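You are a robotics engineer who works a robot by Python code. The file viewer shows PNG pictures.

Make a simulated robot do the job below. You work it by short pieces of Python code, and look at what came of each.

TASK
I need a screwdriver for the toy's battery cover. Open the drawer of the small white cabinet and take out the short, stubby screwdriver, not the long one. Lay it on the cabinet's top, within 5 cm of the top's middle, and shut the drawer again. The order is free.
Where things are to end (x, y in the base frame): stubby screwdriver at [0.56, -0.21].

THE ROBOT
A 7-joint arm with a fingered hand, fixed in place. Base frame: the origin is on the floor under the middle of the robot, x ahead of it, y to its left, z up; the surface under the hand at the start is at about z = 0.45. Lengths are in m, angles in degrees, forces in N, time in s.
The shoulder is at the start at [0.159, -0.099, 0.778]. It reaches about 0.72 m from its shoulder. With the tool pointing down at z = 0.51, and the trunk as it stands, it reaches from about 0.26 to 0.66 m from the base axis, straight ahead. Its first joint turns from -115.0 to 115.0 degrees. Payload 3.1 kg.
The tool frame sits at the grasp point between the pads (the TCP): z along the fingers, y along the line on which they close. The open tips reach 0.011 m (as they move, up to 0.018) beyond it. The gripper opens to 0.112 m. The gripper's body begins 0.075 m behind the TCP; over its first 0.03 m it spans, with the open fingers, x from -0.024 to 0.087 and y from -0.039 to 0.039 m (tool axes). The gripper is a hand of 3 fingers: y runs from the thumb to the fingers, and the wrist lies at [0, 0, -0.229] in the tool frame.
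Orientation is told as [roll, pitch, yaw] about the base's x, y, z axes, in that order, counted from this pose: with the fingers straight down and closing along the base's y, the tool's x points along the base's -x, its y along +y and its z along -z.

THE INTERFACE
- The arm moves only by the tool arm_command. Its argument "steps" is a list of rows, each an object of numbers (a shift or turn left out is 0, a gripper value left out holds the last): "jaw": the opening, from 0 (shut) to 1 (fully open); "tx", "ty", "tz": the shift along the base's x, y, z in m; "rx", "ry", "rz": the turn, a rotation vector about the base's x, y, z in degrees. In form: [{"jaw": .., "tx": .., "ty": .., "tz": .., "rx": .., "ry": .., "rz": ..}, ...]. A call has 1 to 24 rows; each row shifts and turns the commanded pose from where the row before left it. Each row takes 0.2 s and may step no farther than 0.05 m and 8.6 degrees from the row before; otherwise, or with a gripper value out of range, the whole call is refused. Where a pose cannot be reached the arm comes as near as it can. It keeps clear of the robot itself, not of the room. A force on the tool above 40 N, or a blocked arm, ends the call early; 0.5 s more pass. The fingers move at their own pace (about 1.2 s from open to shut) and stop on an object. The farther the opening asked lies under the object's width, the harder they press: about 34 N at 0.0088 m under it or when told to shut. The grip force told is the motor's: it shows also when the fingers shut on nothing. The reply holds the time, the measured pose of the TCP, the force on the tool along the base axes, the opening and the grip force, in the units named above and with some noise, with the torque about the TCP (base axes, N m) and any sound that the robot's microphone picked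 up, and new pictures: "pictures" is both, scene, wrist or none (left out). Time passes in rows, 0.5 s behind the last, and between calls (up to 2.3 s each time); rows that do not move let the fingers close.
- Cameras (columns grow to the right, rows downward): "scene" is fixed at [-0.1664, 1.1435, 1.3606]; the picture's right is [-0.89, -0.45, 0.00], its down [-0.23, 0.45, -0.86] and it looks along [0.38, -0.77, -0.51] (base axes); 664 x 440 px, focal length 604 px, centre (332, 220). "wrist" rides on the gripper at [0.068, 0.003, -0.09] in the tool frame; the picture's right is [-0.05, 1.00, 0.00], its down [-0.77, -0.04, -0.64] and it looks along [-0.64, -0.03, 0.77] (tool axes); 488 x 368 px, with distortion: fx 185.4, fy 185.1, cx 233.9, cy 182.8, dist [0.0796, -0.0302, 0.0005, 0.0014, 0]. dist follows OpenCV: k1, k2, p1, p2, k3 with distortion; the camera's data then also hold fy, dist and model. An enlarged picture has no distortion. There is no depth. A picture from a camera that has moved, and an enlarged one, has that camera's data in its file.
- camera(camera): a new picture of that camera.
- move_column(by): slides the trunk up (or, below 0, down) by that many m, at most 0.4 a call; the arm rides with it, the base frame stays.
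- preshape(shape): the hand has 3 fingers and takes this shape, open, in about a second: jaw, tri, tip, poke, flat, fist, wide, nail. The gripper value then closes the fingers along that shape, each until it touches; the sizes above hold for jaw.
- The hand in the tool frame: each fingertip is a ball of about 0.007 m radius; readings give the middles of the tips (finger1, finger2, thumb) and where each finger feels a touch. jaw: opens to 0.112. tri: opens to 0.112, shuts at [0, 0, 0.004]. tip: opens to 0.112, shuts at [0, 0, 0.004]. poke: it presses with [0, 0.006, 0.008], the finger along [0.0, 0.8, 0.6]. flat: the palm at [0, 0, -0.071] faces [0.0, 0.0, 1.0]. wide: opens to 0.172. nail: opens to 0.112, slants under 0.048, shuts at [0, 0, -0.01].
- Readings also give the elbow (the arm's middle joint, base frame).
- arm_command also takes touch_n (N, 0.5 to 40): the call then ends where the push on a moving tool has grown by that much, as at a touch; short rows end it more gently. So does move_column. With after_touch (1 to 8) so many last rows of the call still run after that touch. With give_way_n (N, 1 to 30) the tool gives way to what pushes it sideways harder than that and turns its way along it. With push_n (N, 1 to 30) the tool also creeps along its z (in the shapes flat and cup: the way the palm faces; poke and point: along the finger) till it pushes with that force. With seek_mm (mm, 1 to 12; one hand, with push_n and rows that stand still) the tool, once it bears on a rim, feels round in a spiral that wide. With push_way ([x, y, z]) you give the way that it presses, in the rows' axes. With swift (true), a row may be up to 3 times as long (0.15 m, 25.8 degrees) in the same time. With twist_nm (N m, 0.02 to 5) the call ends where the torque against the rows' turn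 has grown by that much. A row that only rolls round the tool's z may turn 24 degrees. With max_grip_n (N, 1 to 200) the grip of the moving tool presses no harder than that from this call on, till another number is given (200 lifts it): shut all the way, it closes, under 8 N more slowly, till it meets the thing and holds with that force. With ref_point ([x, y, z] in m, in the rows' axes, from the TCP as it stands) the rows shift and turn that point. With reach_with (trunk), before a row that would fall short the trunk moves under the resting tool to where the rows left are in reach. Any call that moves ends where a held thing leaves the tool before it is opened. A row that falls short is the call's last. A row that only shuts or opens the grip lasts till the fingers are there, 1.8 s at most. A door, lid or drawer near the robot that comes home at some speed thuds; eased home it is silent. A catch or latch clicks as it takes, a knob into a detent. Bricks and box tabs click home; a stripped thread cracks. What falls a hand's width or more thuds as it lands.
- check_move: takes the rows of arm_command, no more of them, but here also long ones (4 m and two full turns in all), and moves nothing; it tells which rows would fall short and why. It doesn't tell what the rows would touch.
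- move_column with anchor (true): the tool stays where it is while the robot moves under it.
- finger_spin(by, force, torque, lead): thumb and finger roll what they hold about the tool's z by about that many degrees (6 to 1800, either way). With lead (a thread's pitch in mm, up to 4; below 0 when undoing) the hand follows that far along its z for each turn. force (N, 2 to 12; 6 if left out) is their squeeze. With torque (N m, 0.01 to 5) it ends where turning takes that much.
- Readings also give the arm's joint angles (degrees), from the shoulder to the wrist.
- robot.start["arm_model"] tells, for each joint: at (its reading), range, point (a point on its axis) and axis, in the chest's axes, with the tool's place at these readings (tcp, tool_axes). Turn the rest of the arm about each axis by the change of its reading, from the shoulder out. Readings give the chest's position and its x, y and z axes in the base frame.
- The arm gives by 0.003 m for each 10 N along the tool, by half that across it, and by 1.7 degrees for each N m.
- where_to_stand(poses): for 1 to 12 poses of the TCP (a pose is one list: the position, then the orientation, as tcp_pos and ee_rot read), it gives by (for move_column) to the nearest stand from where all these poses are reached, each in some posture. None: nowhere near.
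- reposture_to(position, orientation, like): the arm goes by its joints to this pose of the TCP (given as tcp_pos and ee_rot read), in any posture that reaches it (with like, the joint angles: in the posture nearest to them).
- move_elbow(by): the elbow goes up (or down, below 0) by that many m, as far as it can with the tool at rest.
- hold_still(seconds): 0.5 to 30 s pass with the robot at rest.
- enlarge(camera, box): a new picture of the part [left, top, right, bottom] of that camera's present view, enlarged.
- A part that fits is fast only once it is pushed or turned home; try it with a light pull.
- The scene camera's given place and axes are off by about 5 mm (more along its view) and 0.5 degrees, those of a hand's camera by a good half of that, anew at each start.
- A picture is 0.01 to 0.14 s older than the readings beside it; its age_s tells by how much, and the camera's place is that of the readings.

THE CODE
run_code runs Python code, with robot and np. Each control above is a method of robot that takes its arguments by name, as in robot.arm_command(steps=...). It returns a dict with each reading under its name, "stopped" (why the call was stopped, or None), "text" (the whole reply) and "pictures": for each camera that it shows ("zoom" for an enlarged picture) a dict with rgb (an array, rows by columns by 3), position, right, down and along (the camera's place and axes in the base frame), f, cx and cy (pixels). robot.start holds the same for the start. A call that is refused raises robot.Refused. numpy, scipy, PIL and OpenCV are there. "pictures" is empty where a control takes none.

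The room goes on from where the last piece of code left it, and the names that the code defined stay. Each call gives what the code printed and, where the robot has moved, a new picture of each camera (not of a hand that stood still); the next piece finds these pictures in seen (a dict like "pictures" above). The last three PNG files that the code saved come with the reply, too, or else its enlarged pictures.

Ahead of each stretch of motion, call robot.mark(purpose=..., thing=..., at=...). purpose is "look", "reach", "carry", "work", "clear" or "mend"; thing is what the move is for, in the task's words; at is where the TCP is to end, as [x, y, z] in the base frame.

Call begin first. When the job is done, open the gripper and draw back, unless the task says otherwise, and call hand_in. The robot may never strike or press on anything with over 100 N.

Request:
begin()

```text
The code runs in /workdir/runs/start0.
t: 0.0
tcp_pos: [0.4316, -0.2635, 0.6493]
ee_rot: [0.0, 0.1, 0.0]
wrist_force: [0.6, -0.3, -0.6]
ft_torque: [0.0, -0.03, 0.03]
gripper_width: 0.1118
gripper_force: 0.1
shape: jaw
fingertips: [[0.01, 0.0619, 0.0045], [-0.0101, 0.062, 0.0047], [0.0, -0.0629, 0.0046]]
joint angles: [44.8, -13.4, 23.3, 107.5, 0.0, 49.3, -121.3]
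elbow: [0.265, -0.1619, 1.0014]
trunk travel left (down, up): [-0.375, 0.615]
chest position: [0.0001, -0.0005, 0.7989]
chest axes: [[1.0, 0.0, -0.0012], [0.0, 1.0, 0.0005], [0.0012, -0.0005, 1.0]]
at 0 s; pictures: scene, wrist
```

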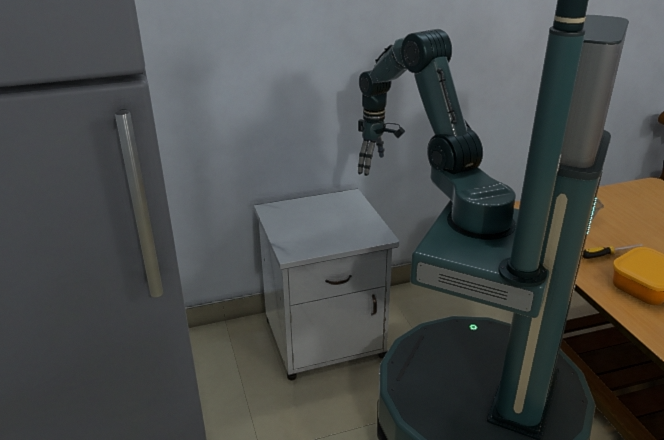

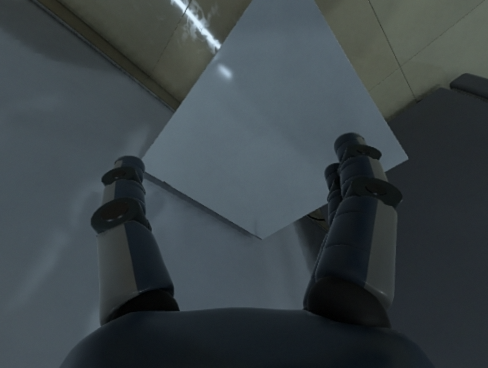

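```python
import pprint
s=robot.start
for k,v in s.items():
    if k!='pictures': print(k, v)
for k,p in s['pictures'].items():
    print(k,{a:b for a,b in p.items() if a!='rgb'})
z=robot.enlarge(camera='scene',box=[240,170,430,390])
print({a:b for a,b in z['pictures']['zoom'].items() if a!='rgb'}, z['pictures']['zoom']['rgb'].shape)
z2=robot.enlarge(camera='scene',box=[290,250,400,325])
print({a:b for a,b in z2['pictures']['zoom'].items() if a!='rgb'}, z2['pictures']['zoom']['rgb'].shape)
```

```text
stopped None
text t: 0.0
tcp_pos: [0.4316, -0.2635, 0.6493]
ee_rot: [0.0, 0.1, 0.0]
wrist_force: [0.6, -0.3, -0.6]
ft_torque: [0.0, -0.03, 0.03]
gripper_width: 0.1118
gripper_force: 0.1
shape: jaw
fingertips: [[0.01, 0.0619, 0.0045], [-0.0101, 0.062, 0.0047], [0.0, -0.0629, 0.0046]]
joint angles: [44.8, -13.4, 23.3, 107.5, 0.0, 49.3, -121.3]
elbow: [0.265, -0.1619, 1.0014]
trunk travel left (down, up): [-0.375, 0.615]
chest position: [0.0001, -0.0005, 0.7989]
chest axes: [[1.0, 0.0, -0.0012], [0.0, 1.0, 0.0005], [0.0012, -0.0005, 1.0]]
t 0.0
tcp_pos [0.4316, -0.2635, 0.6493]
ee_rot [0.0, 0.1, 0.0]
wrist_force [0.6, -0.3, -0.6]
ft_torque [0.0, -0.03, 0.03]
gripper_width 0.1118
gripper_force 0.1
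shape jaw
fingertips [[0.01, 0.0619, 0.0045], [-0.0101, 0.062, 0.0047], [0.0, -0.0629, 0.0046]]
joint angles [44.8, -13.4, 23.3, 107.5, 0.0, 49.3, -121.3]
elbow [0.265, -0.1619, 1.0014]
trunk travel left (down, up) [-0.375, 0.615]
chest position [0.0001, -0.0005, 0.7989]
chest axes [[1.0, 0.0, -0.0012], [0.0, 1.0, 0.0005], [0.0012, -0.0005, 1.0]]
arm_model {'at': [44.76, -13.44, 23.28, 107.47, 0.0, 49.26, -121.32], 'range': [[-112.0, 112.0], [-135.0, 135.0], [-18.0, 155.0], [2.0, 147.0], [-164.0, 164.0], [-115.0, 115.0], [-172.0, 172.0]], 'point': [[0.0592, 0.0004, -0.0998], [0.1585, -0.0982, -0.0197], [0.1585, -0.0982, 0.0003], [0.264, -0.1624, 0.2036], [0.3297, -0.2024, 0.1816], [0.4298, -0.2632, 0.0809], [0.4299, -0.2633, 0.0109]], 'axis': [[0.0012, -0.0005, -1.0], [0.0012, -0.0005, -1.0], [0.5198, 0.8543, 0.0001], [0.5198, 0.8543, 0.0001], [0.648, -0.3941, -0.6517], [0.5197, 0.8543, 0.0001], [0.001, -0.0005, -1.0]], 'slides': [False, False, False, False, False, False, False], 'tcp': [0.43, -0.2634, -0.1478], 'tool_axes': [[-1.0, -0.0001, -0.001], [-0.0001, 1.0, -0.0005], [0.001, -0.0005, -1.0]]}
scene {'position': array([-0.1664,  1.1435,  1.3606]), 'right': array([-0.8948, -0.4465,  0.    ]), 'down': array([-0.2267,  0.4542, -0.8616]), 'along': array([ 0.3847, -0.7709, -0.5076]), 'f': 604.4, 'cx': 332.0, 'cy': 220.0, 'age_s': 0.042}
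wrist {'position': array([ 0.3627, -0.2612,  0.7385]), 'right': array([0.0467, 0.9989, 0.0016]), 'down': array([ 0.7716, -0.0371,  0.6351]), 'along': array([ 0.6345, -0.0285, -0.7724]), 'f': 185.4, 'cx': 233.9, 'cy': 182.8, 'fy': 185.1, 'dist': array([ 0.0796, -0.0302,  0.0005,  0.0014,  0.    ]), 'model': 'radial', 'age_s': 0.041}
{'position': array([-0.1664,  1.1435,  1.3606]), 'right': array([-0.8948, -0.4465,  0.    ]), 'down': array([-0.2267,  0.4542, -0.8616]), 'along': array([ 0.3847, -0.7709, -0.5076]), 'f': 1208.9, 'cx': 326.0, 'cy': 100.0, 'age_s': 0.042} (440, 664, 3)
{'position': array([-0.1664,  1.1435,  1.3606]), 'right': array([-0.8948, -0.4465,  0.    ]), 'down': array([-0.2267,  0.4542, -0.8616]), 'along': array([ 0.3847, -0.7709, -0.5076]), 'f': 3546.1, 'cx': 255.7, 'cy': -176.0, 'age_s': 0.042} (440, 664, 3)
at 0 s; pictures: 002_zoom.png, 003_zoom.png
```

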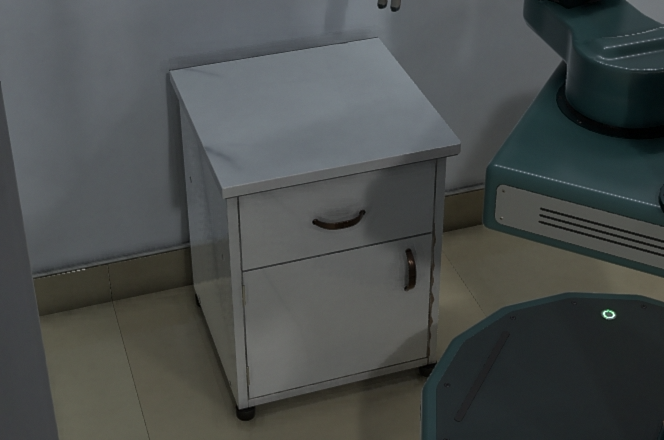

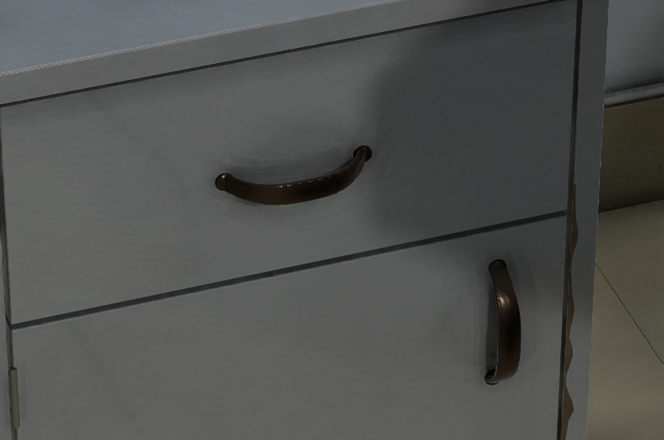

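```python
import cv2
from PIL import Image
def ray(p,u,v):
    if 'dist' in p and p.get('dist') is not None:
        K=np.array([[p['f'],0,p['cx']],[0,p.get('fy',p['f']),p['cy']],[0,0,1]])
        x,y=cv2.undistortPoints(np.array([[[u,v]]],float),K,np.array(p['dist']))[0,0]
    else:
        x=(u-p['cx'])/p['f'];y=(v-p['cy'])/p['f']
    d=np.array(p['along'])+x*np.array(p['right'])+y*np.array(p['down'])
    return np.array(p['position']),d/np.linalg.norm(d)
def onplane(p,u,v,n,d0):
    o,d=ray(p,u,v); n=np.array(n,float)
    return o+d*(d0-n@o)/(n@d)
def onz(p,u,v,z): return onplane(p,u,v,[0,0,1],z)
def proj(p,X):
    X=np.array(X,float)-p['position']
    c=np.array([X@p['right'],X@p['down'],X@p['along']])
    if p.get('dist') is not None:
        K=np.array([[p['f'],0,p['cx']],[0,p.get('fy',p['f']),p['cy']],[0,0,1]])
        return cv2.projectPoints(c[None],np.zeros(3),np.zeros(3),K,np.array(p['dist']))[0][0,0]
    return np.array([p['cx']+p['f']*c[0]/c[2],p['cy']+p['f']*c[1]/c[2]])
def tri(rs):
    A=np.zeros((3,3));b=np.zeros(3)
    for o,d in rs:
        M=np.eye(3)-np.outer(d,d);A+=M;b+=M@o
    X=np.linalg.solve(A,b)
    return X,[float(np.linalg.norm(np.cross(X-o,d))) for o,d in rs]
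np.set_printoptions(precision=4,suppress=True)
Z1=z['pictures']['zoom'];Z2=z2['pictures']['zoom'];W0=s['pictures']['wrist'];S0=s['pictures']['scene']
for n,uv in dict(BL=(170,71),BR=(379,38),FR=(461,143),FL=(223,189)).items():
    print(n,onz(Z1,*uv,0.45))
for uv in [(144,166),(261,238),(408,159)]:
    print(uv,onz(W0,*uv,0.45))
def show(p,name,scale=2,gain=1.0,box=None):
    im=np.clip(p['rgb'].astype(float)*gain,0,255).astype(np.uint8)
    if box: im=im[box[1]:box[3],box[0]:box[2]]
    Image.fromarray(im).resize((int(im.shape[1]*scale),int(im.shape[0]*scale)),Image.BICUBIC).save(name)
show(W0,'w0.png',2,1.6)
show(Z1,'z1.png',2,1.5)
```

```text
BL [ 0.7791 -0.2108  0.45  ]
BR [ 0.5353 -0.4555  0.45  ]
FR [ 0.3017 -0.2177  0.45  ]
FL [0.542  0.0282 0.45  ]
(144, 166) [ 0.5515 -0.4358  0.45  ]
(261, 238) [ 0.7918 -0.2093  0.45  ]
(408, 159) [0.5602 0.0346 0.45  ]
at 0 s; pictures: w0.png, z1.png
```

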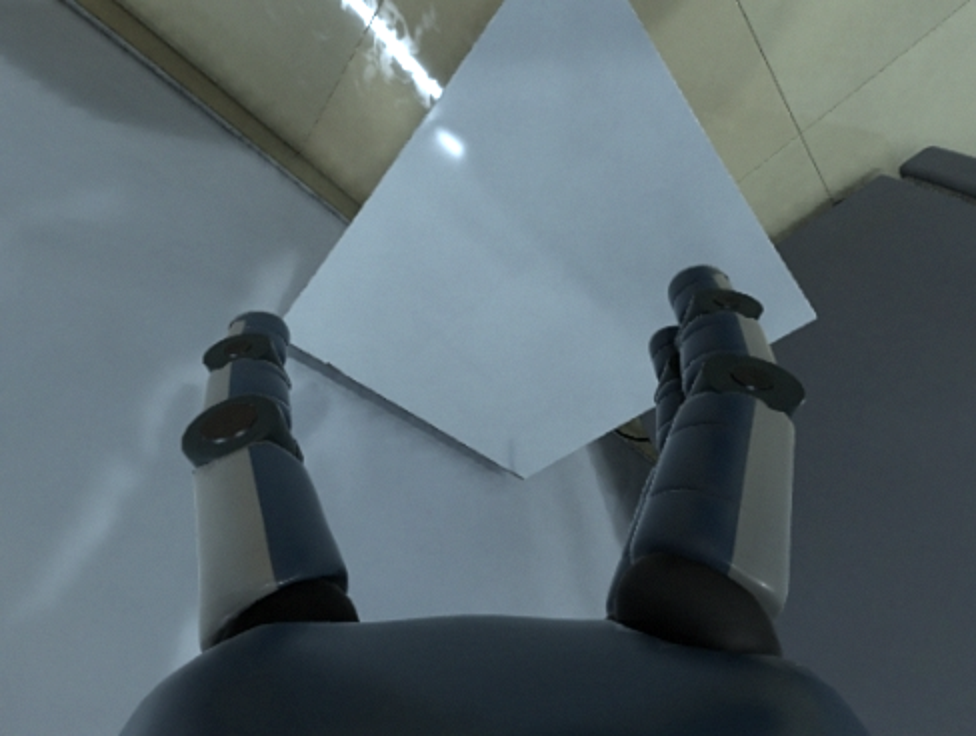

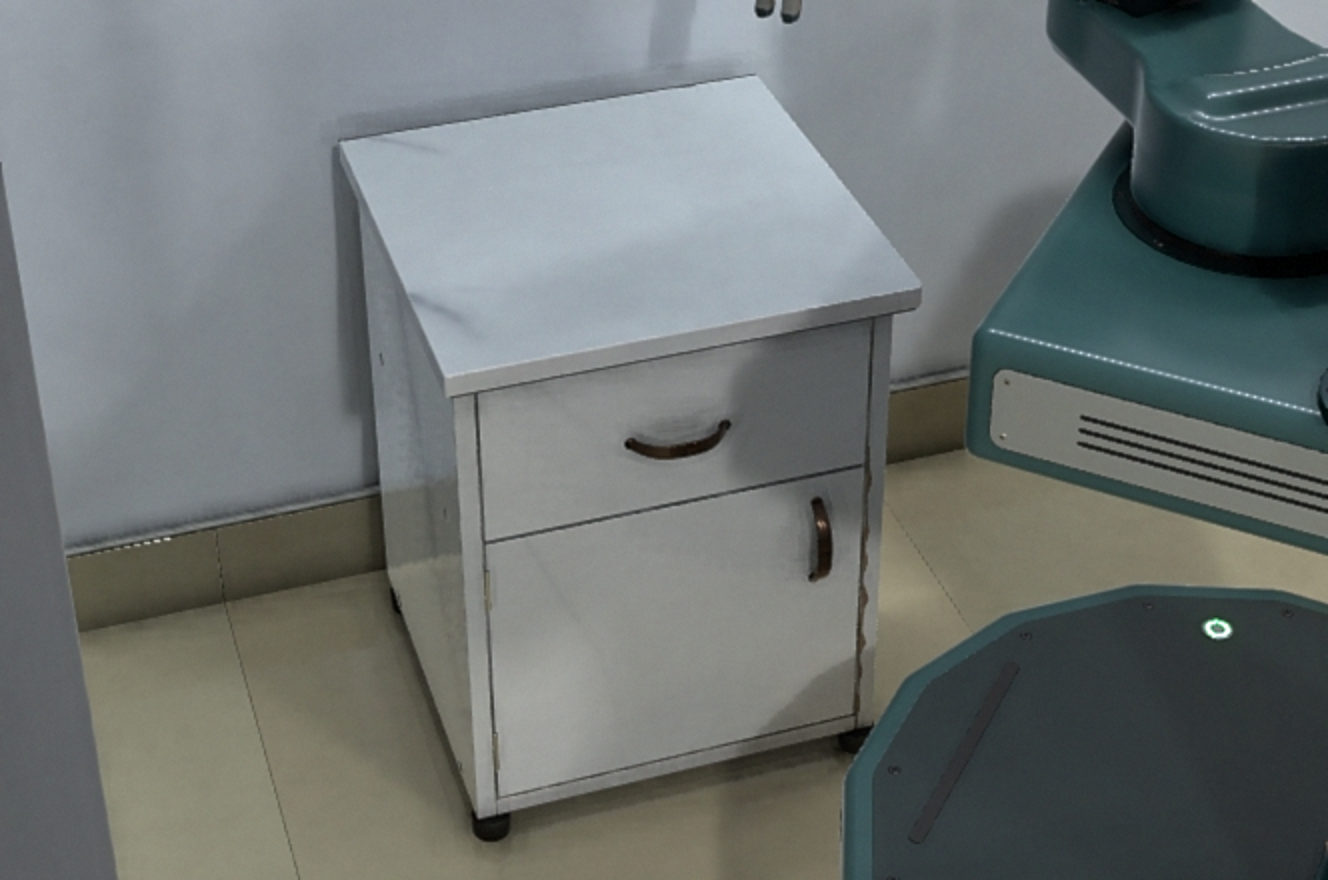

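```python
for a,b in [((170,70.5),(261.5,239)),((378.5,37.5),(143,166)),((222,189),(408.5,159.5))]:
    print(tri([ray(Z1,*a),ray(W0,*b)]))
from scipy.spatial.transform import Rotation as Rot
R0=np.array([[-1,0,0],[0,1,0],[0,0,-1.]])
def toolR(rpy): return Rot.from_euler('xyz',rpy,degrees=True).as_matrix()@R0
def toRPY(R): return Rot.from_matrix(R@R0.T).as_euler('xyz',degrees=True)
z3=robot.enlarge(camera='scene',box=[335,115,415,185]);Z3=z3['pictures']['zoom']
for f in s['fingertips']:
    X=np.array(s['tcp_pos'])+toolR(s['ee_rot'])@np.array(f)
    print(X,proj(Z3,X),proj(W0,X))
z4=robot.enlarge(camera='wrist',box=[100,100,430,260]);Z4=z4['pictures']['zoom']
print({a:b for a,b in Z4.items() if a!='rgb'})
```

```text
(array([ 0.7797, -0.2089,  0.456 ]), [0.004241807735183672, 0.00424180773518353])
(array([ 0.5278, -0.4219,  0.4731]), [0.007138116277527689, 0.007138116277527375])
(array([0.55  , 0.0278, 0.4534]), [0.007417174986691561, 0.00741717498669141])
[ 0.4216 -0.2016  0.6448] [235.6178 362.1065] [343.3818 154.2392]
[ 0.4417 -0.2015  0.6446] [192.8736 353.5067] [332.8237 181.4006]
[ 0.4316 -0.3264  0.6447] [328.4639 249.8786] [134.6992 176.4434]
{'position': array([ 0.3627, -0.2612,  0.7385]), 'right': array([0.0467, 0.9989, 0.0016]), 'down': array([ 0.7716, -0.0371,  0.6351]), 'along': array([ 0.6345, -0.0285, -0.7724]), 'f': 286.1, 'cx': 200.7, 'cy': 190.3, 'age_s': 0.041}
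at 0 s; pictures: 004_zoom.png, 005_zoom.png
```

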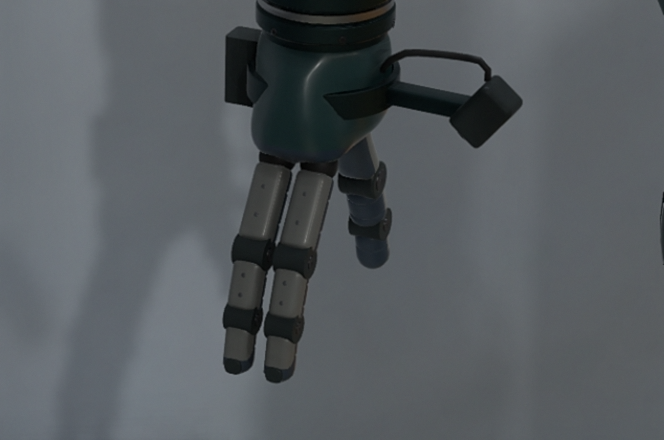

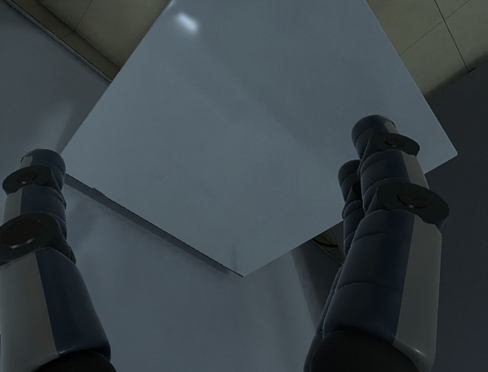

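```python
obs=[(279,367),(237.5,359),(372,252)]
Xs=[np.array(s['tcp_pos'])+toolR(s['ee_rot'])@np.array(f) for f in s['fingertips']]
a=np.mean([ray(Z3,*o)[1] for o in obs],0); b=np.mean([(X-Z3['position'])/np.linalg.norm(X-Z3['position']) for X in Xs],0)
a/=np.linalg.norm(a);b/=np.linalg.norm(b)
RC=Rot.from_rotvec(np.cross(a,b)).as_matrix()
print(np.degrees(np.cross(a,b)))
def fix(p):
    q=dict(p)
    for k in ('right','down','along'): q[k]=RC@np.array(p[k])
    return q
Z1f=fix(Z1);Z2f=fix(Z2)
for a,b in [((170,70.5),(261.5,239)),((378.5,37.5),(143,166)),((222,189),(408.5,159.5))]:
    print(tri([ray(Z1f,*a),ray(W0,*b)]))
for zz in (0.45,0.455):
    C={n:onz(Z1f,*uv,zz) for n,uv in dict(BL=(170,70.5),BR=(378.5,37.5),FR=(461,143.5),FL=(222,189)).items()}
    print(zz,C,np.mean(list(C.values()),0))
    for a,b in [('FL','FR'),('BL','BR'),('FL','BL'),('FR','BR')]:
        d=C[a]-C[b];print(a,b,np.linalg.norm(d),np.degrees(np.arctan2(d[1],d[0])))
```

```text
[ 0.0692 -0.2768  0.5934]
(array([ 0.8023, -0.2074,  0.4476]), [0.0012937552405099988, 0.0012937552405099888])
(array([ 0.5481, -0.4322,  0.4596]), [0.002493807482278769, 0.0024938074822785476])
(array([0.5606, 0.0352, 0.4506]), [0.0002230815636488489, 0.00022308156364894357])
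0.45 {'BL': array([ 0.8015, -0.2055,  0.45  ]), 'BR': array([ 0.5589, -0.451 ,  0.45  ]), 'FR': array([ 0.3201, -0.2115,  0.45  ]), 'FL': array([0.5608, 0.0347, 0.45  ])} [ 0.5603 -0.2083  0.45  ]
FL FR 0.3442916091548226 45.63935327588297
BL BR 0.34512591695786204 45.323600697065764
FL BL 0.3401051841326087 135.05994781078783
FR BR 0.3382127765256032 134.9162464183113
0.455 {'BL': array([ 0.7962, -0.1981,  0.455 ]), 'BR': array([ 0.5549, -0.4422,  0.455 ]), 'FR': array([ 0.3174, -0.204 ,  0.455 ]), 'FL': array([0.5568, 0.0408, 0.455 ])} [ 0.5563 -0.2009  0.455 ]
FL FR 0.3424011434774955 45.63935327588297
BL BR 0.34323087019222487 45.323600697065785
FL BL 0.33823770563418665 135.05994781078786
FR BR 0.33635568901997176 134.9162464183113
at 0 s; pictures: none, as the robot has not moved
```

```python
ang=np.radians(135.3)
N=np.array([np.cos(ang),np.sin(ang),0]);T=np.array([np.sin(ang),-np.cos(ang),0]);UP=np.array([0,0,1.])
C0=np.array([0.5603,-0.2083,0])
def cab(X): X=np.array(X)-C0; return np.array([X@N,X@T,X[2]])
def base(n,t,z): return C0+n*N+t*T+z*UP
for nn in (0.17,0.16,0.15):
    print('n',nn)
    for name,uv in dict(postL=(223,182),postR=(363,153),dTL=(0,106),dBL=(10,326),dTR=(580,0),dBR=(567,213),bow=(293,193)).items():
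        print(' ',name,cab(onplane(Z2f,*uv,N,nn+C0@N)))
    for name,uv in dict(bodyTL=(227,198),bodyBL=(239,409),bodyTR=(446,157),bodyBR=(436.5,362),topFLlow=(223,198)).items():
        print(' ',name,cab(onplane(Z1f,*uv,N,nn+C0@N)))
z5=robot.enlarge(camera='scene',box=[318,266,360,294]);Z5=fix(z5['pictures']['zoom']);show(Z5,'z5.png',1.5,2)
z6=robot.enlarge(camera='scene',box=[250,245,330,310]);Z6=fix(z6['pictures']['zoom']);show(Z6,'z6.png',1.5,1.7)
z7=robot.enlarge(camera='scene',box=[340,225,420,290]);Z7=fix(z7['pictures']['zoom']);show(Z7,'z7.png',1.5,1.7)
```

```text
n 0.17
  postL [0.17   0.0448 0.3658]
  postR [ 0.17   -0.0254  0.3665]
  dTL [0.17   0.1507 0.4331]
  dBL [0.17   0.1512 0.3066]
  dTR [ 0.17   -0.1345  0.431 ]
  dBR [ 0.17   -0.1332  0.3054]
  bow [0.17   0.0099 0.3512]
  bodyTL [0.17   0.1669 0.4337]
  bodyBL [0.17   0.1668 0.0504]
  bodyTR [ 0.17   -0.1487  0.4331]
  bodyBR [ 0.17   -0.1515  0.0506]
  topFLlow [0.17   0.1723 0.435 ]
n 0.16
  postL [0.16   0.0417 0.3582]
  postR [ 0.16   -0.0291  0.3589]
  dTL [0.16   0.1484 0.426 ]
  dBL [0.16   0.1489 0.2985]
  dTR [ 0.16   -0.139   0.4239]
  dBR [ 0.16   -0.1377  0.2973]
  bow [0.16   0.0065 0.3434]
  bodyTL [0.16   0.1647 0.4266]
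  bodyBL [0.16   0.1646 0.0403]
  bodyTR [ 0.16   -0.1533  0.4259]
  bodyBR [ 0.16   -0.1561  0.0405]
  topFLlow [0.16   0.1702 0.4278]
n 0.15
  postL [0.15   0.0386 0.3505]
  postR [ 0.15   -0.0327  0.3512]
  dTL [0.15   0.1461 0.4188]
  dBL [0.15   0.1466 0.2904]
  dTR [ 0.15   -0.1435  0.4167]
  dBR [ 0.15   -0.1422  0.2892]
  bow [0.15   0.0031 0.3357]
  bodyTL [0.15   0.1625 0.4195]
  bodyBL [0.15   0.1624 0.0302]
  bodyTR [ 0.15   -0.1579  0.4188]
  bodyBR [ 0.15   -0.1607  0.0304]
  topFLlow [0.15   0.168  0.4207]
at 0 s; pictures: z5.png, z6.png, z7.png
```

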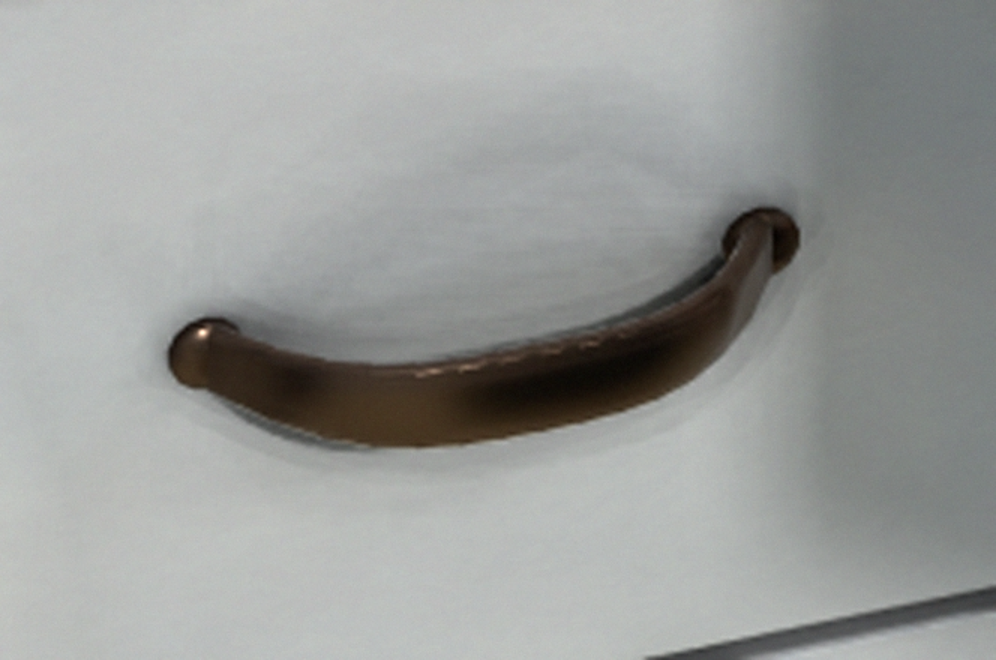

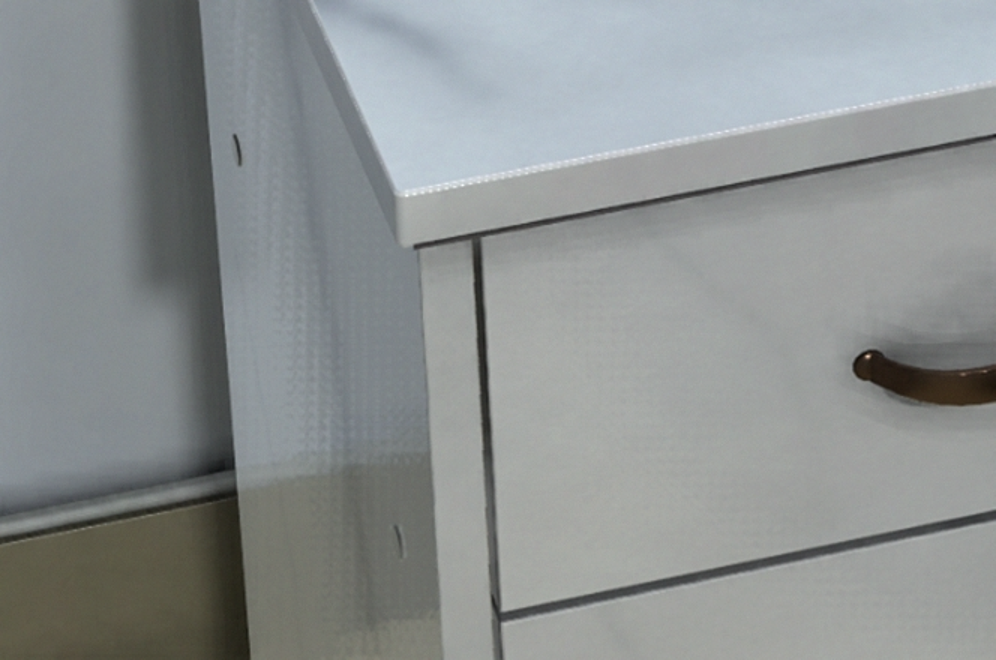

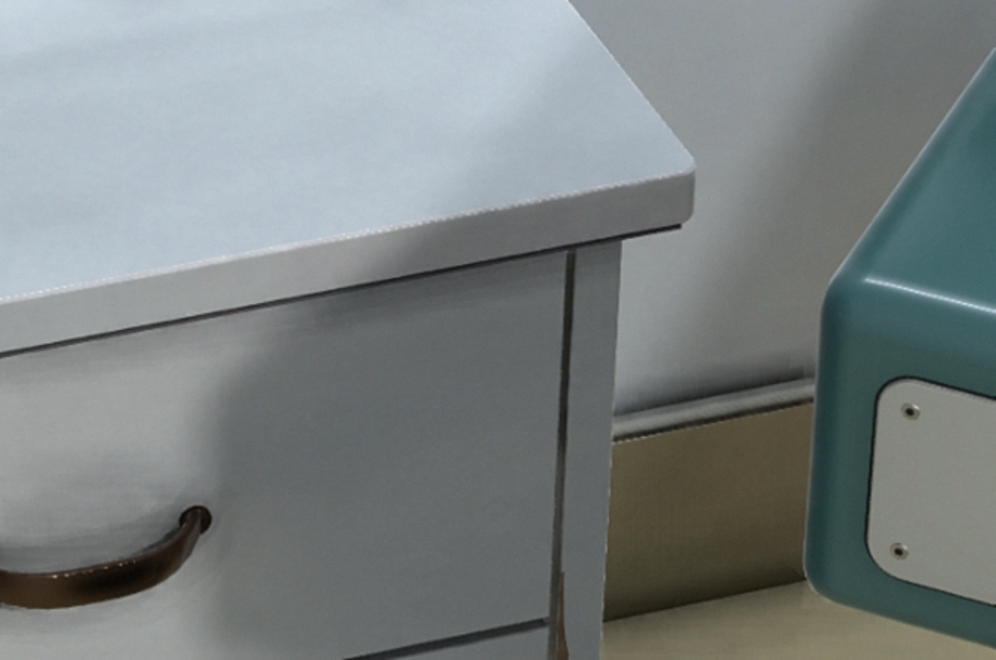

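```python
S0f=fix(S0)
print('foot',cab(onz(Z1f,245.5,417,0)), cab(onz(Z1f,427,374,0)))
for zz in (0.2,0.25,0.3):
    print(zz,[onz(S0f,u,v,zz)[:2] for u,v in [(473,327),(453,317),(417,325),(394,341),(381,362),(379,398),(594,400)]])
def handleR(th,up='thumb'):
    th=np.radians(th)
    zt=-N*np.cos(th)-UP*np.sin(th)
    y=N*np.sin(th)-UP*np.cos(th)
    if up!='thumb': y=-y
    return np.column_stack([np.cross(y,zt),y,zt])
for up in ('thumb','fingers'):
  for th in (0,15,25,35,45):
    R=handleR(th,up)
    poses=[list(base(n,0,0.35))+list(toRPY(R)) for n in (0.165,0.22,0.28,0.34,0.39)]
    r=robot.where_to_stand(poses=[[float(x) for x in p] for p in poses])
    print(up,th,toRPY(R),r['text'])
```

```text
foot [0.1396 0.1507 0.    ] [ 0.1407 -0.1495  0.    ]
0.2 [array([ 0.0923, -0.249 ]), array([ 0.1578, -0.2665]), array([ 0.2406, -0.1841]), array([ 0.2746, -0.0898]), array([0.2745, 0.0038]), array([0.2286, 0.1242]), array([-0.255 , -0.1132])]
0.25 [array([ 0.0812, -0.1891]), array([ 0.1438, -0.2058]), array([ 0.2231, -0.1269]), array([ 0.2556, -0.0367]), array([0.2555, 0.0529]), array([0.2116, 0.1681]), array([-0.2512, -0.0591])]
0.3 [array([ 0.07  , -0.1291]), array([ 0.1299, -0.145 ]), array([ 0.2056, -0.0697]), array([0.2366, 0.0165]), array([0.2365, 0.102 ]), array([0.1946, 0.212 ]), array([-0.2473, -0.005 ])]
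thumb 0 [-90.    0.   45.3] by: -0.2
thumb 15 [-75.    0.   45.3] by: -0.1
thumb 25 [-65.    0.   45.3] by: -0.1
thumb 35 [-55.   -0.   45.3] by: -0.3
thumb 45 [-45.    0.   45.3] by: 0.0
fingers 0 [  90.     0.  -134.7] by: -0.2
fingers 15 [  75.     0.  -134.7] by: -0.1
fingers 25 [  65.     0.  -134.7] by: -0.1
fingers 35 [  55.     0.  -134.7] by: -0.3
fingers 45 [  45.     0.  -134.7] by: 0.0
at 0 s; pictures: scene, wrist
```

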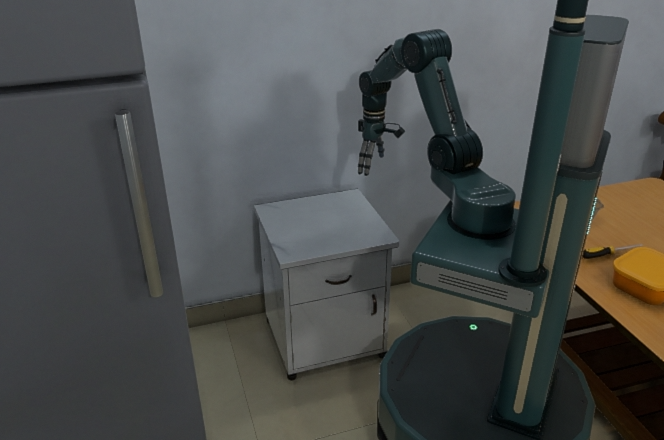

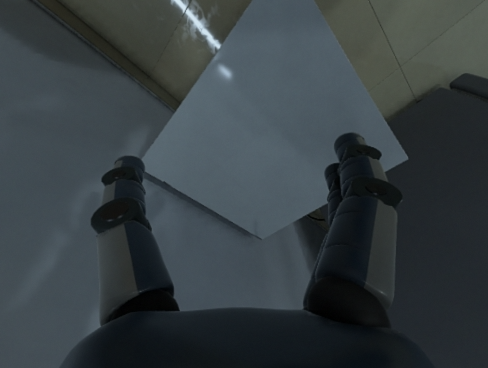

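```python
AM=s['arm_model']
from scipy.optimize import least_squares
Pj=np.array(AM['point']);Aj=np.array(AM['axis']);q0=np.array(AM['at']);RG=np.array(AM['range'])
def fk(q,chest=(0,0,0.7989)):
    R=np.eye(3);t=np.zeros(3);pts=[]
    for i in range(7):
        pts.append(R@Pj[i]+t)
        Ri=Rot.from_rotvec(Aj[i]/np.linalg.norm(Aj[i])*np.radians(q[i]-q0[i])).as_matrix()
        t=R@(Pj[i]-Ri@Pj[i])+t;R=R@Ri
    c=np.array(chest)
    return R@np.array(AM['tcp'])+t+c,R@np.array(AM['tool_axes']).T,np.array(pts)+c
def ik(p,R,qi,cz=0.7989,w=0.0002):
    def f(q):
        pp,RR,_=fk(q,(0,0,cz))
        return np.r_[(pp-p)*10,Rot.from_matrix(RR@R.T).as_rotvec(),w*(q-qi)]
    r=least_squares(f,np.clip(qi,RG[:,0]+.1,RG[:,1]-.1),bounds=(RG[:,0],RG[:,1]))
    return r.x,np.linalg.norm(r.fun[:3])/10,np.degrees(np.linalg.norm(r.fun[3:6]))
print(fk(q0)[0])
for y in (0.1,0.13,0.15,0.17):
    print(y,[onplane(S0f,u,v,[0,1,0],y) for u,v in [(413,252),(411,283),(540,318),(545,287)]])
def rows_to(p0,R0_,p1,R1,n=1,jaw=None):
    rv=Rot.from_matrix(R1@R0_.T).as_rotvec(degrees=True)/n;d=(np.array(p1)-np.array(p0))/n
    r=dict(tx=float(d[0]),ty=float(d[1]),tz=float(d[2]),rx=float(rv[0]),ry=float(rv[1]),rz=float(rv[2]))
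    if jaw is not None:r['jaw']=jaw
    return [dict(r) for _ in range(n)]
p_s=np.array(s['tcp_pos']);R_s=toolR(s['ee_rot'])
for up in ('thumb','fingers'):
  for th in (15,25,35):
    R=handleR(th,up)
    way=[base(0.26,0,0.52),base(0.24,0,0.385),base(0.165,0,0.35),base(0.25,0,0.35),base(0.31,0,0.35),base(0.37,0,0.35)]
    rows=[];p=p_s;Rp=R_s
    for w in way:
        rows+=rows_to(p,Rp,w,R);p=w;Rp=R
    print(up,th,robot.check_move(steps=rows)['text'])
```

```text
[ 0.43   -0.2634  0.6511]
0.1 [array([0.1762, 0.1   , 0.6424]), array([0.1755, 0.1   , 0.5603]), array([-0.1026,  0.1   ,  0.5646]), array([-0.0995,  0.1   ,  0.6417])]
0.13 [array([0.1664, 0.13  , 0.663 ]), array([0.1656, 0.13  , 0.5833]), array([-0.1044,  0.13  ,  0.5875]), array([-0.1014,  0.13  ,  0.6624])]
0.15 [array([0.1598, 0.15  , 0.6768]), array([0.1591, 0.15  , 0.5986]), array([-0.1057,  0.15  ,  0.6028]), array([-0.1027,  0.15  ,  0.6762])]
0.17 [array([0.1533, 0.17  , 0.6905]), array([0.1525, 0.17  , 0.614 ]), array([-0.1069,  0.17  ,  0.618 ]), array([-0.104,  0.17 ,  0.69 ])]
thumb 15 every row is in reach
fingertips at the last pose, as now bent (base frame): [[0.282, 0.052, 0.289], [0.296, 0.067, 0.289], [0.311, 0.038, 0.41]]
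thumb 25 every row is in reach
fingertips at the last pose, as now bent (base frame): [[0.274, 0.06, 0.292], [0.288, 0.074, 0.292], [0.318, 0.03, 0.406]]
thumb 35 every row is in reach
fingertips at the last pose, as now bent (base frame): [[0.267, 0.067, 0.296], [0.281, 0.081, 0.296], [0.325, 0.024, 0.399]]
fingers 15 would fall short: row 1, 2, 3, 4, 5, 6 (row 1: joint 2, 7 at its end (1 is at the shoulder); short by 0.151 m and 78.0 degrees; another posture of the arm reaches the last pose; with reach_with the robot looks for a place from which the rows are in reach)
fingertips at the last pose, as now bent (base frame): [[0.318, 0.044, 0.409], [0.304, 0.03, 0.409], [0.288, 0.06, 0.288]]
fingers 25 would fall short: row 1, 2, 3, 4, 5, 6 (row 1: joint 2, 7 at its end (1 is at the shoulder); short by 0.136 m and 70.0 degrees; another posture of the arm reaches the last pose; with reach_with the robot looks for a place from which the rows are in reach)
fingertips at the last pose, as now bent (base frame): [[0.325, 0.037, 0.404], [0.311, 0.023, 0.404], [0.28, 0.068, 0.291]]
fingers 35 would fall short: row 6 (row 6: the arm would meet the robot's body; short by 0.055 m and 0.0 degrees; another posture of the arm reaches the last pose; with reach_with the robot looks for a place from which the rows are in reach)
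fingertips at the last pose, as now bent (base frame): [[0.332, 0.031, 0.398], [0.318, 0.017, 0.398], [0.273, 0.075, 0.296]]
at 0 s; pictures: scene, wrist
```

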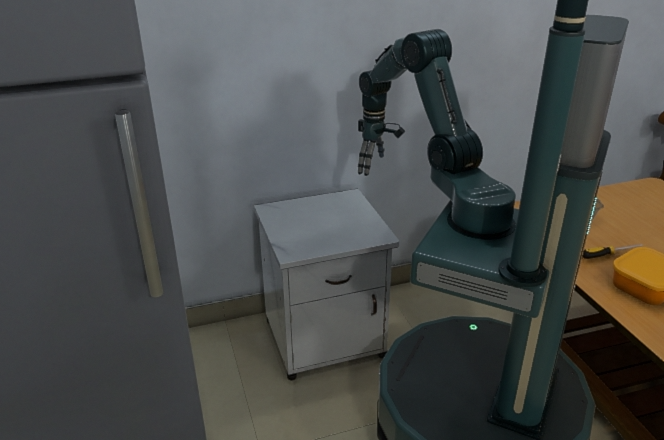

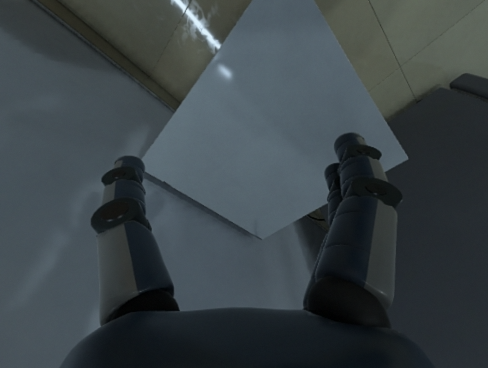

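```python
from scipy.interpolate import CubicSpline, PchipInterpolator
from scipy.spatial.transform import Slerp
cur=dict(p=p_s.copy(),R=R_s.copy(),jaw=1.0)
def bez(P,u):
    P=[np.array(x,float) for x in P]
    while len(P)>1: P=[(1-u)*a+u*b for a,b in zip(P[:-1],P[1:])]
    return P[0]
def plan(ctrl,R1,n,jaw=None,rot=(0,1),jw=(0,1),ease=0.6,start=None):
    c=start or cur
    P=[c['p']]+list(ctrl)
    us=np.linspace(0,1,400);pts=np.array([bez(P,u) for u in us])
    L=np.r_[0,np.cumsum(np.linalg.norm(np.diff(pts,axis=0),axis=1))]
    sl=Slerp([0,1],Rot.from_matrix([c['R'],R1]))
    e=lambda x:(1-ease)*x+ease*(x*x*(3-2*x))
    out=[]
    for i in range(1,n+1):
        x=i/n
        p=np.array([np.interp(e(x)*L[-1],L,pts[:,k]) for k in range(3)])
        a=e(np.clip((x-rot[0])/(rot[1]-rot[0]),0,1))
        j=None if jaw is None else c['jaw']+(jaw-c['jaw'])*np.clip((x-jw[0])/(jw[1]-jw[0]),0,1)
        out.append((p,sl(np.clip(a,0,1)).as_matrix(),j))
    return out
def torows(path,start=None):
    c=start or cur
    rows=[];p=c['p'];R=c['R']
    for pp,RR,j in path:
        rows+=rows_to(p,R,pp,RR,1,None if j is None else float(j));p=pp;R=RR
    print('max step',max(np.linalg.norm([r['tx'],r['ty'],r['tz']]) for r in rows),'max turn',max(np.linalg.norm([r['rx'],r['ry'],r['rz']]) for r in rows))
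    return rows
def go(path,**kw):
    r=robot.arm_command(steps=torows(path),**kw)
    if r['stopped'] is None:
        cur['p']=path[-1][0].copy();cur['R']=path[-1][1].copy()
    else:
        cur['p']=np.array(r['tcp_pos']);cur['R']=toolR(r['ee_rot'])
    if path[-1][2] is not None: cur['jaw']=path[-1][2]
    print(r['text']);print('cab',cab(r['tcp_pos']))
    return r
TH=22
RH=handleR(TH)
grasp=base(0.168,0.002,0.35)
pre=grasp-RH[:,2]*0.06
path=plan([base(0.22,-0.04,0.64),base(0.28,0.002,0.50),pre],RH,16,jaw=0.4,rot=(0,0.9),jw=(0.3,0.9))
rows=torows(path)
print(robot.check_move(steps=rows)['text'])
q=q0.copy()
for p,R,j in path+[(base(n,0,0.35),RH,None) for n in np.arange(0.17,0.40,0.03)]:
    q,e1,e2=ik(p,R,q);_,_,pts=fk(q)
    print(cab(p),np.round(q),round(e1,3),round(e2,1),'elbow',pts[3],'wrist',pts[5])
```

```text
max step 0.03388064657314189 max turn 7.22370979686006
every row is in reach
fingertips at the last pose, as now bent (base frame): [[0.382, -0.044, 0.313], [0.396, -0.03, 0.313], [0.421, -0.069, 0.43]]
[ 0.0643 -0.1235  0.6484] [  44.  -15.   20.  113.   -2.   45. -119.] 0.0 0.0 elbow [ 0.2594 -0.1507  1.0085] wrist [ 0.4242 -0.2415  0.8769]
[ 0.0805 -0.1147  0.6464] [  42.  -16.   16.  121.   -6.   39. -114.] 0.0 0.0 elbow [ 0.2506 -0.134   1.0168] wrist [ 0.4128 -0.2112  0.8739]
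[ 0.1003 -0.1039  0.6426] [  38.  -17.   11.  130.  -14.   32. -106.] 0.0 0.0 elbow [ 0.2416 -0.1139  1.0241] wrist [ 0.3983 -0.1741  0.8675]
[ 0.1228 -0.0914  0.6361] [ 32. -16.   7. 141. -28.  25. -90.] 0.0 0.0 elbow [ 0.2358 -0.0907  1.0293] wrist [ 0.381  -0.1322  0.8564]
[ 0.1468 -0.0777  0.626 ] [ 37. -36.   7. 147. -52.  24. -56.] 0.0 0.0 elbow [ 0.2323 -0.0855  1.0289] wrist [ 0.3617 -0.0877  0.8393]
[ 0.1712 -0.0634  0.6116] [ 47. -64.  14. 147. -67.  29. -26.] 0.0 0.0 elbow [ 0.2411 -0.0742  1.0193] wrist [ 0.3411 -0.0429  0.815 ]
[ 0.1941 -0.0493  0.5923] [ 48. -79.  24. 147. -76.  34.  -5.] 0.0 0.0 elbow [ 0.2594 -0.0377  1.0015] wrist [ 0.3203 -0.0006  0.7833]
[ 0.214  -0.036   0.5683] [ 47. -90.  36. 144. -80.  40.   9.] 0.0 0.0 elbow [0.2737 0.0116 0.9713] wrist [0.3006 0.0367 0.7447]
[ 0.2293 -0.0245  0.5404] [ 44. -97.  49. 138. -80.  44.  18.] 0.0 0.0 elbow [0.279  0.0619 0.9301] wrist [0.2831 0.0668 0.7006]
[ 0.2393 -0.0151  0.5102] [  40. -100.   61.  131.  -79.   48.   23.] 0.0 0.0 elbow [0.2768 0.1033 0.8826] wrist [0.2688 0.0887 0.6536]
[ 0.2438 -0.008   0.4796] [  36. -101.   74.  123.  -77.   51.   24.] 0.0 0.0 elbow [0.2712 0.1315 0.8339] wrist [0.258  0.1023 0.6066]
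[ 0.2437 -0.0032  0.4505] [  32. -100.   85.  114.  -75.   54.   24.] 0.0 0.0 elbow [0.2656 0.1467 0.7881] wrist [0.2508 0.1086 0.5622]
[ 0.2401 -0.0003  0.4244] [ 29. -99.  94. 105. -74.  57.  22.] 0.0 0.0 elbow [0.2617 0.1513 0.7483] wrist [0.2468 0.1095 0.523 ]
[0.2346 0.0012 0.4022] [ 26. -96. 102.  97. -74.  60.  21.] 0.0 0.0 elbow [0.2601 0.1485 0.7162] wrist [0.2455 0.1069 0.4909]
[0.2287 0.0019 0.3848] [ 25. -94. 108.  91. -75.  62.  19.] 0.0 0.0 elbow [0.2626 0.1412 0.6964] wrist [0.2484 0.1031 0.4705]
[0.2236 0.002  0.3725] [ 25. -92. 111.  87. -76.  62.  18.] 0.0 0.0 elbow [0.2659 0.134  0.6848] wrist [0.2521 0.0996 0.4582]
[0.17 0.   0.35] [ 33. -83. 116.  77. -90.  67.  14.] 0.0 0.0 elbow [0.3013 0.0764 0.6644] wrist [0.2888 0.0604 0.4357]
[0.2  0.   0.35] [ 28. -88. 117.  78. -82.  65.  16.] 0.0 0.0 elbow [0.2806 0.1052 0.6637] wrist [0.2675 0.0815 0.4357]
[ 0.23 -0.    0.35] [ 22. -92. 117.  79. -72.  62.  16.] 0.0 0.0 elbow [0.2562 0.1312 0.6633] wrist [0.2461 0.1026 0.4357]
[0.26 0.   0.35] [ 16. -96. 117.  79. -63.  60.  15.] 0.0 0.0 elbow [0.23   0.1527 0.6634] wrist [0.2248 0.1237 0.4357]
[0.29 0.   0.35] [ 11. -99. 117.  78. -53.  59.  12.] 0.0 0.0 elbow [0.2041 0.1694 0.664 ] wrist [0.2035 0.1448 0.4357]
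[0.32 0.   0.35] [   6. -101.  116.   76.  -44.   59.    9.] 0.0 0.0 elbow [0.1804 0.1818 0.6647] wrist [0.1822 0.1659 0.4357]
[0.35 0.   0.35] [   1. -102.  116.   73.  -36.   60.    6.] 0.0 0.0 elbow [0.1597 0.1911 0.6653] wrist [0.1608 0.187  0.4357]
[0.38 0.   0.35] [  -4. -103.  116.   70.  -30.   63.    3.] 0.0 0.0 elbow [0.1421 0.1986 0.6651] wrist [0.1395 0.2081 0.4357]
at 0 s; pictures: scene, wrist
```

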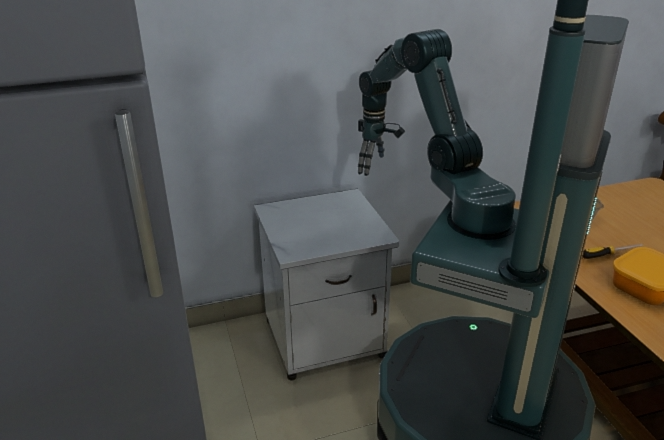

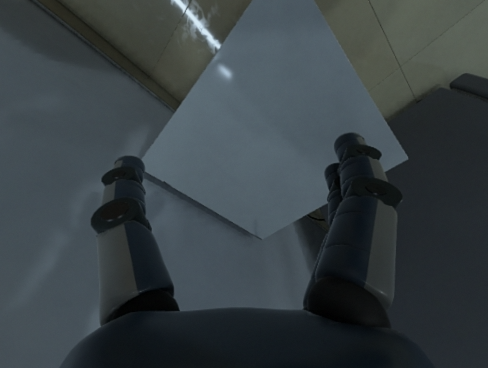

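```python
def handpts(jaw):
    h=0.008+jaw*0.056+0.007
    P=[[x,y,0.018] for x in(-0.018,0.018) for y in(-h,h)]
    P+=[[x,y,-0.035] for x in(-0.024,0.024) for y in(-max(h,0.05),max(h,0.05))]
    P+=[[x,y,zz] for x in(-0.024,0.03) for y in(-0.039,0.039) for zz in(-0.075,-0.12)]
    P+=[[x,y,zz] for x in(0.055,0.09) for y in(-0.02,0.02) for zz in(-0.075,-0.11)]
    return np.array(P)
def boxd(c,lo,hi):
    return np.linalg.norm(np.maximum(0,np.maximum(np.array(lo)-c,c-np.array(hi))))
def clear(p,R,jaw,op=0):
    d=9
    for h in handpts(jaw):
        c=cab(p+R@h)
        d=min(d,boxd(c,[-.17,-.172,.432],[.17,.172,.45]),boxd(c,[-.17,-.16,0],[.15,.16,.45]))
        if op: d=min(d,boxd(c,[.1,-.145,.29],[.15+op,.145,.425]))
    return d
path=plan([base(0.13,-0.03,0.58),base(0.30,0.01,0.54),pre],RH,16,jaw=0.4,rot=(0,0.95),jw=(0.2,0.8))
rows=torows(path)
print(robot.check_move(steps=rows)['text'])
q=q0.copy()
for p,R,j in path:
    q,e1,e2=ik(p,R,q);_,_,pts=fk(q)
    print(cab(p),np.round(q),round(e1,3),round(e2,1),round(clear(p,R,j),3))
```

```text
max step 0.03256474970860663 max turn 6.851719252086509
every row is in reach
fingertips at the last pose, as now bent (base frame): [[0.382, -0.044, 0.313], [0.396, -0.03, 0.313], [0.421, -0.069, 0.43]]
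[ 0.0598 -0.1211  0.6432] [  43.  -15.   22.  112.   -2.   44. -119.] 0.0 0.0 0.172
[ 0.0703 -0.1095  0.635 ] [  41.  -16.   20.  118.   -6.   38. -114.] 0.0 0.0 0.16
[ 0.0844 -0.0959  0.625 ] [  38.  -17.   18.  126.  -13.   30. -106.] 0.0 0.0 0.145
[ 0.1019 -0.0813  0.6135] [ 33. -16.  16. 134. -29.  22. -89.] 0.0 0.0 0.129
[ 0.1222 -0.0663  0.6007] [ 34. -28.  17. 141. -58.  19. -53.] 0.0 0.0 0.111
[ 0.1447 -0.0517  0.5863] [ 42. -51.  23. 143. -77.  24. -21.] 0.0 0.0 0.096
[ 0.1684 -0.0379  0.57  ] [ 44. -67.  30. 143. -86.  31.  -1.] 0.0 0.0 0.082
[ 0.1919 -0.0254  0.5512] [ 43. -79.  39. 141. -89.  37.  12.] 0.0 0.0 0.072
[ 0.2134 -0.0148  0.5292] [ 40. -86.  50. 138. -87.  42.  20.] 0.0 0.0 0.07
[ 0.2303 -0.0065  0.5036] [ 36. -91.  61. 132. -85.  45.  26.] 0.0 0.0 0.073
[ 0.2403 -0.001   0.4754] [ 31. -93.  72. 125. -81.  49.  28.] 0.0 0.0 0.058
[0.2429 0.0019 0.4474] [ 27. -93.  83. 117. -79.  52.  28.] 0.0 0.0 0.042
[0.2401 0.0029 0.4221] [ 24. -92.  93. 109. -77.  55.  27.] 0.0 0.0 0.036
[0.2347 0.0029 0.4009] [ 21. -90. 101. 101. -77.  58.  25.] 0.0 0.0 0.032
[0.2287 0.0025 0.3842] [ 19. -88. 108.  94. -76.  61.  23.] 0.0 0.0 0.034
[0.2236 0.002  0.3725] [ 19. -87. 111.  89. -77.  62.  22.] 0.0 0.0 0.039
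at 0 s; pictures: scene, wrist
```

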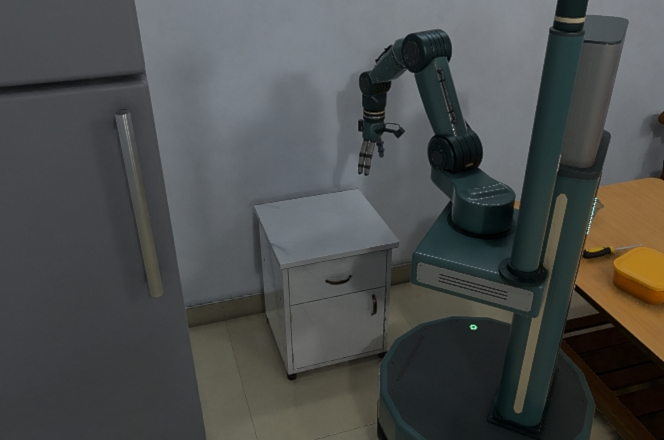

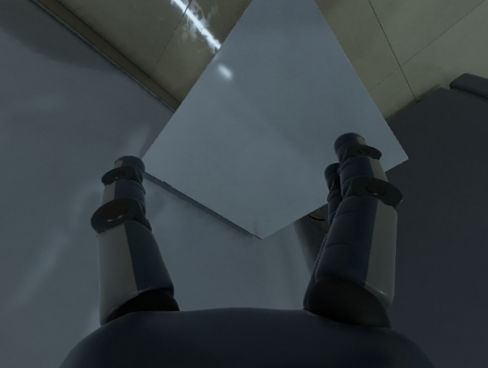

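```python
fr=[onz(W0,441,88,0.0),onz(W0,388,122,0.0)];print('fridge foot',fr)
if min(f[1] for f in fr)>0.3:
    robot.mark(purpose='reach',thing='drawer handle',at=[float(x) for x in grasp])
    r=go(path,pictures='both')
    W1=r['pictures']['wrist'];show(W1,'w1.png',2,1.6)
    z=robot.enlarge(camera='scene',box=[300,235,410,310]);Z8=fix(z['pictures']['zoom']);show(Z8,'z8.png',1.5,1.7)
```

```text
fridge foot [array([0.5739, 0.4541, 0.    ]), array([0.6886, 0.33  , 0.    ])]
max step 0.03256474970860663 max turn 6.851719252086509
t: 3.9
tcp_pos: [0.4026, -0.0491, 0.3711]
ee_rot: [-68.0, -0.2, 45.4]
wrist_force: [0.0, 0.3, 0.9]
ft_torque: [-0.02, -0.01, 0.02]
gripper_width: 0.0449
gripper_force: 0.0
shape: jaw
fingertips: [[0.0093, 0.0289, 0.0038], [-0.0106, 0.0295, 0.0039], [-0.0003, -0.0302, 0.0033]]
joint angles: [25.3, -93.0, 103.5, 97.5, -77.4, 61.7, 22.4]
elbow: [0.2726, 0.1458, 0.6805]
joints allow a turn about the tool's z of: [180.0, -210.0]
trunk travel left (down, up): [-0.375, 0.615]
chest position: [0.0008, 0.0003, 0.7684]
chest axes: [[1.0, 0.0, -0.001], [0.0, 1.0, -0.0014], [0.001, 0.0014, 1.0]]
cab [0.2241 0.0022 0.3711]
at 4 s; pictures: scene, wrist, w1.png, z8.png
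```

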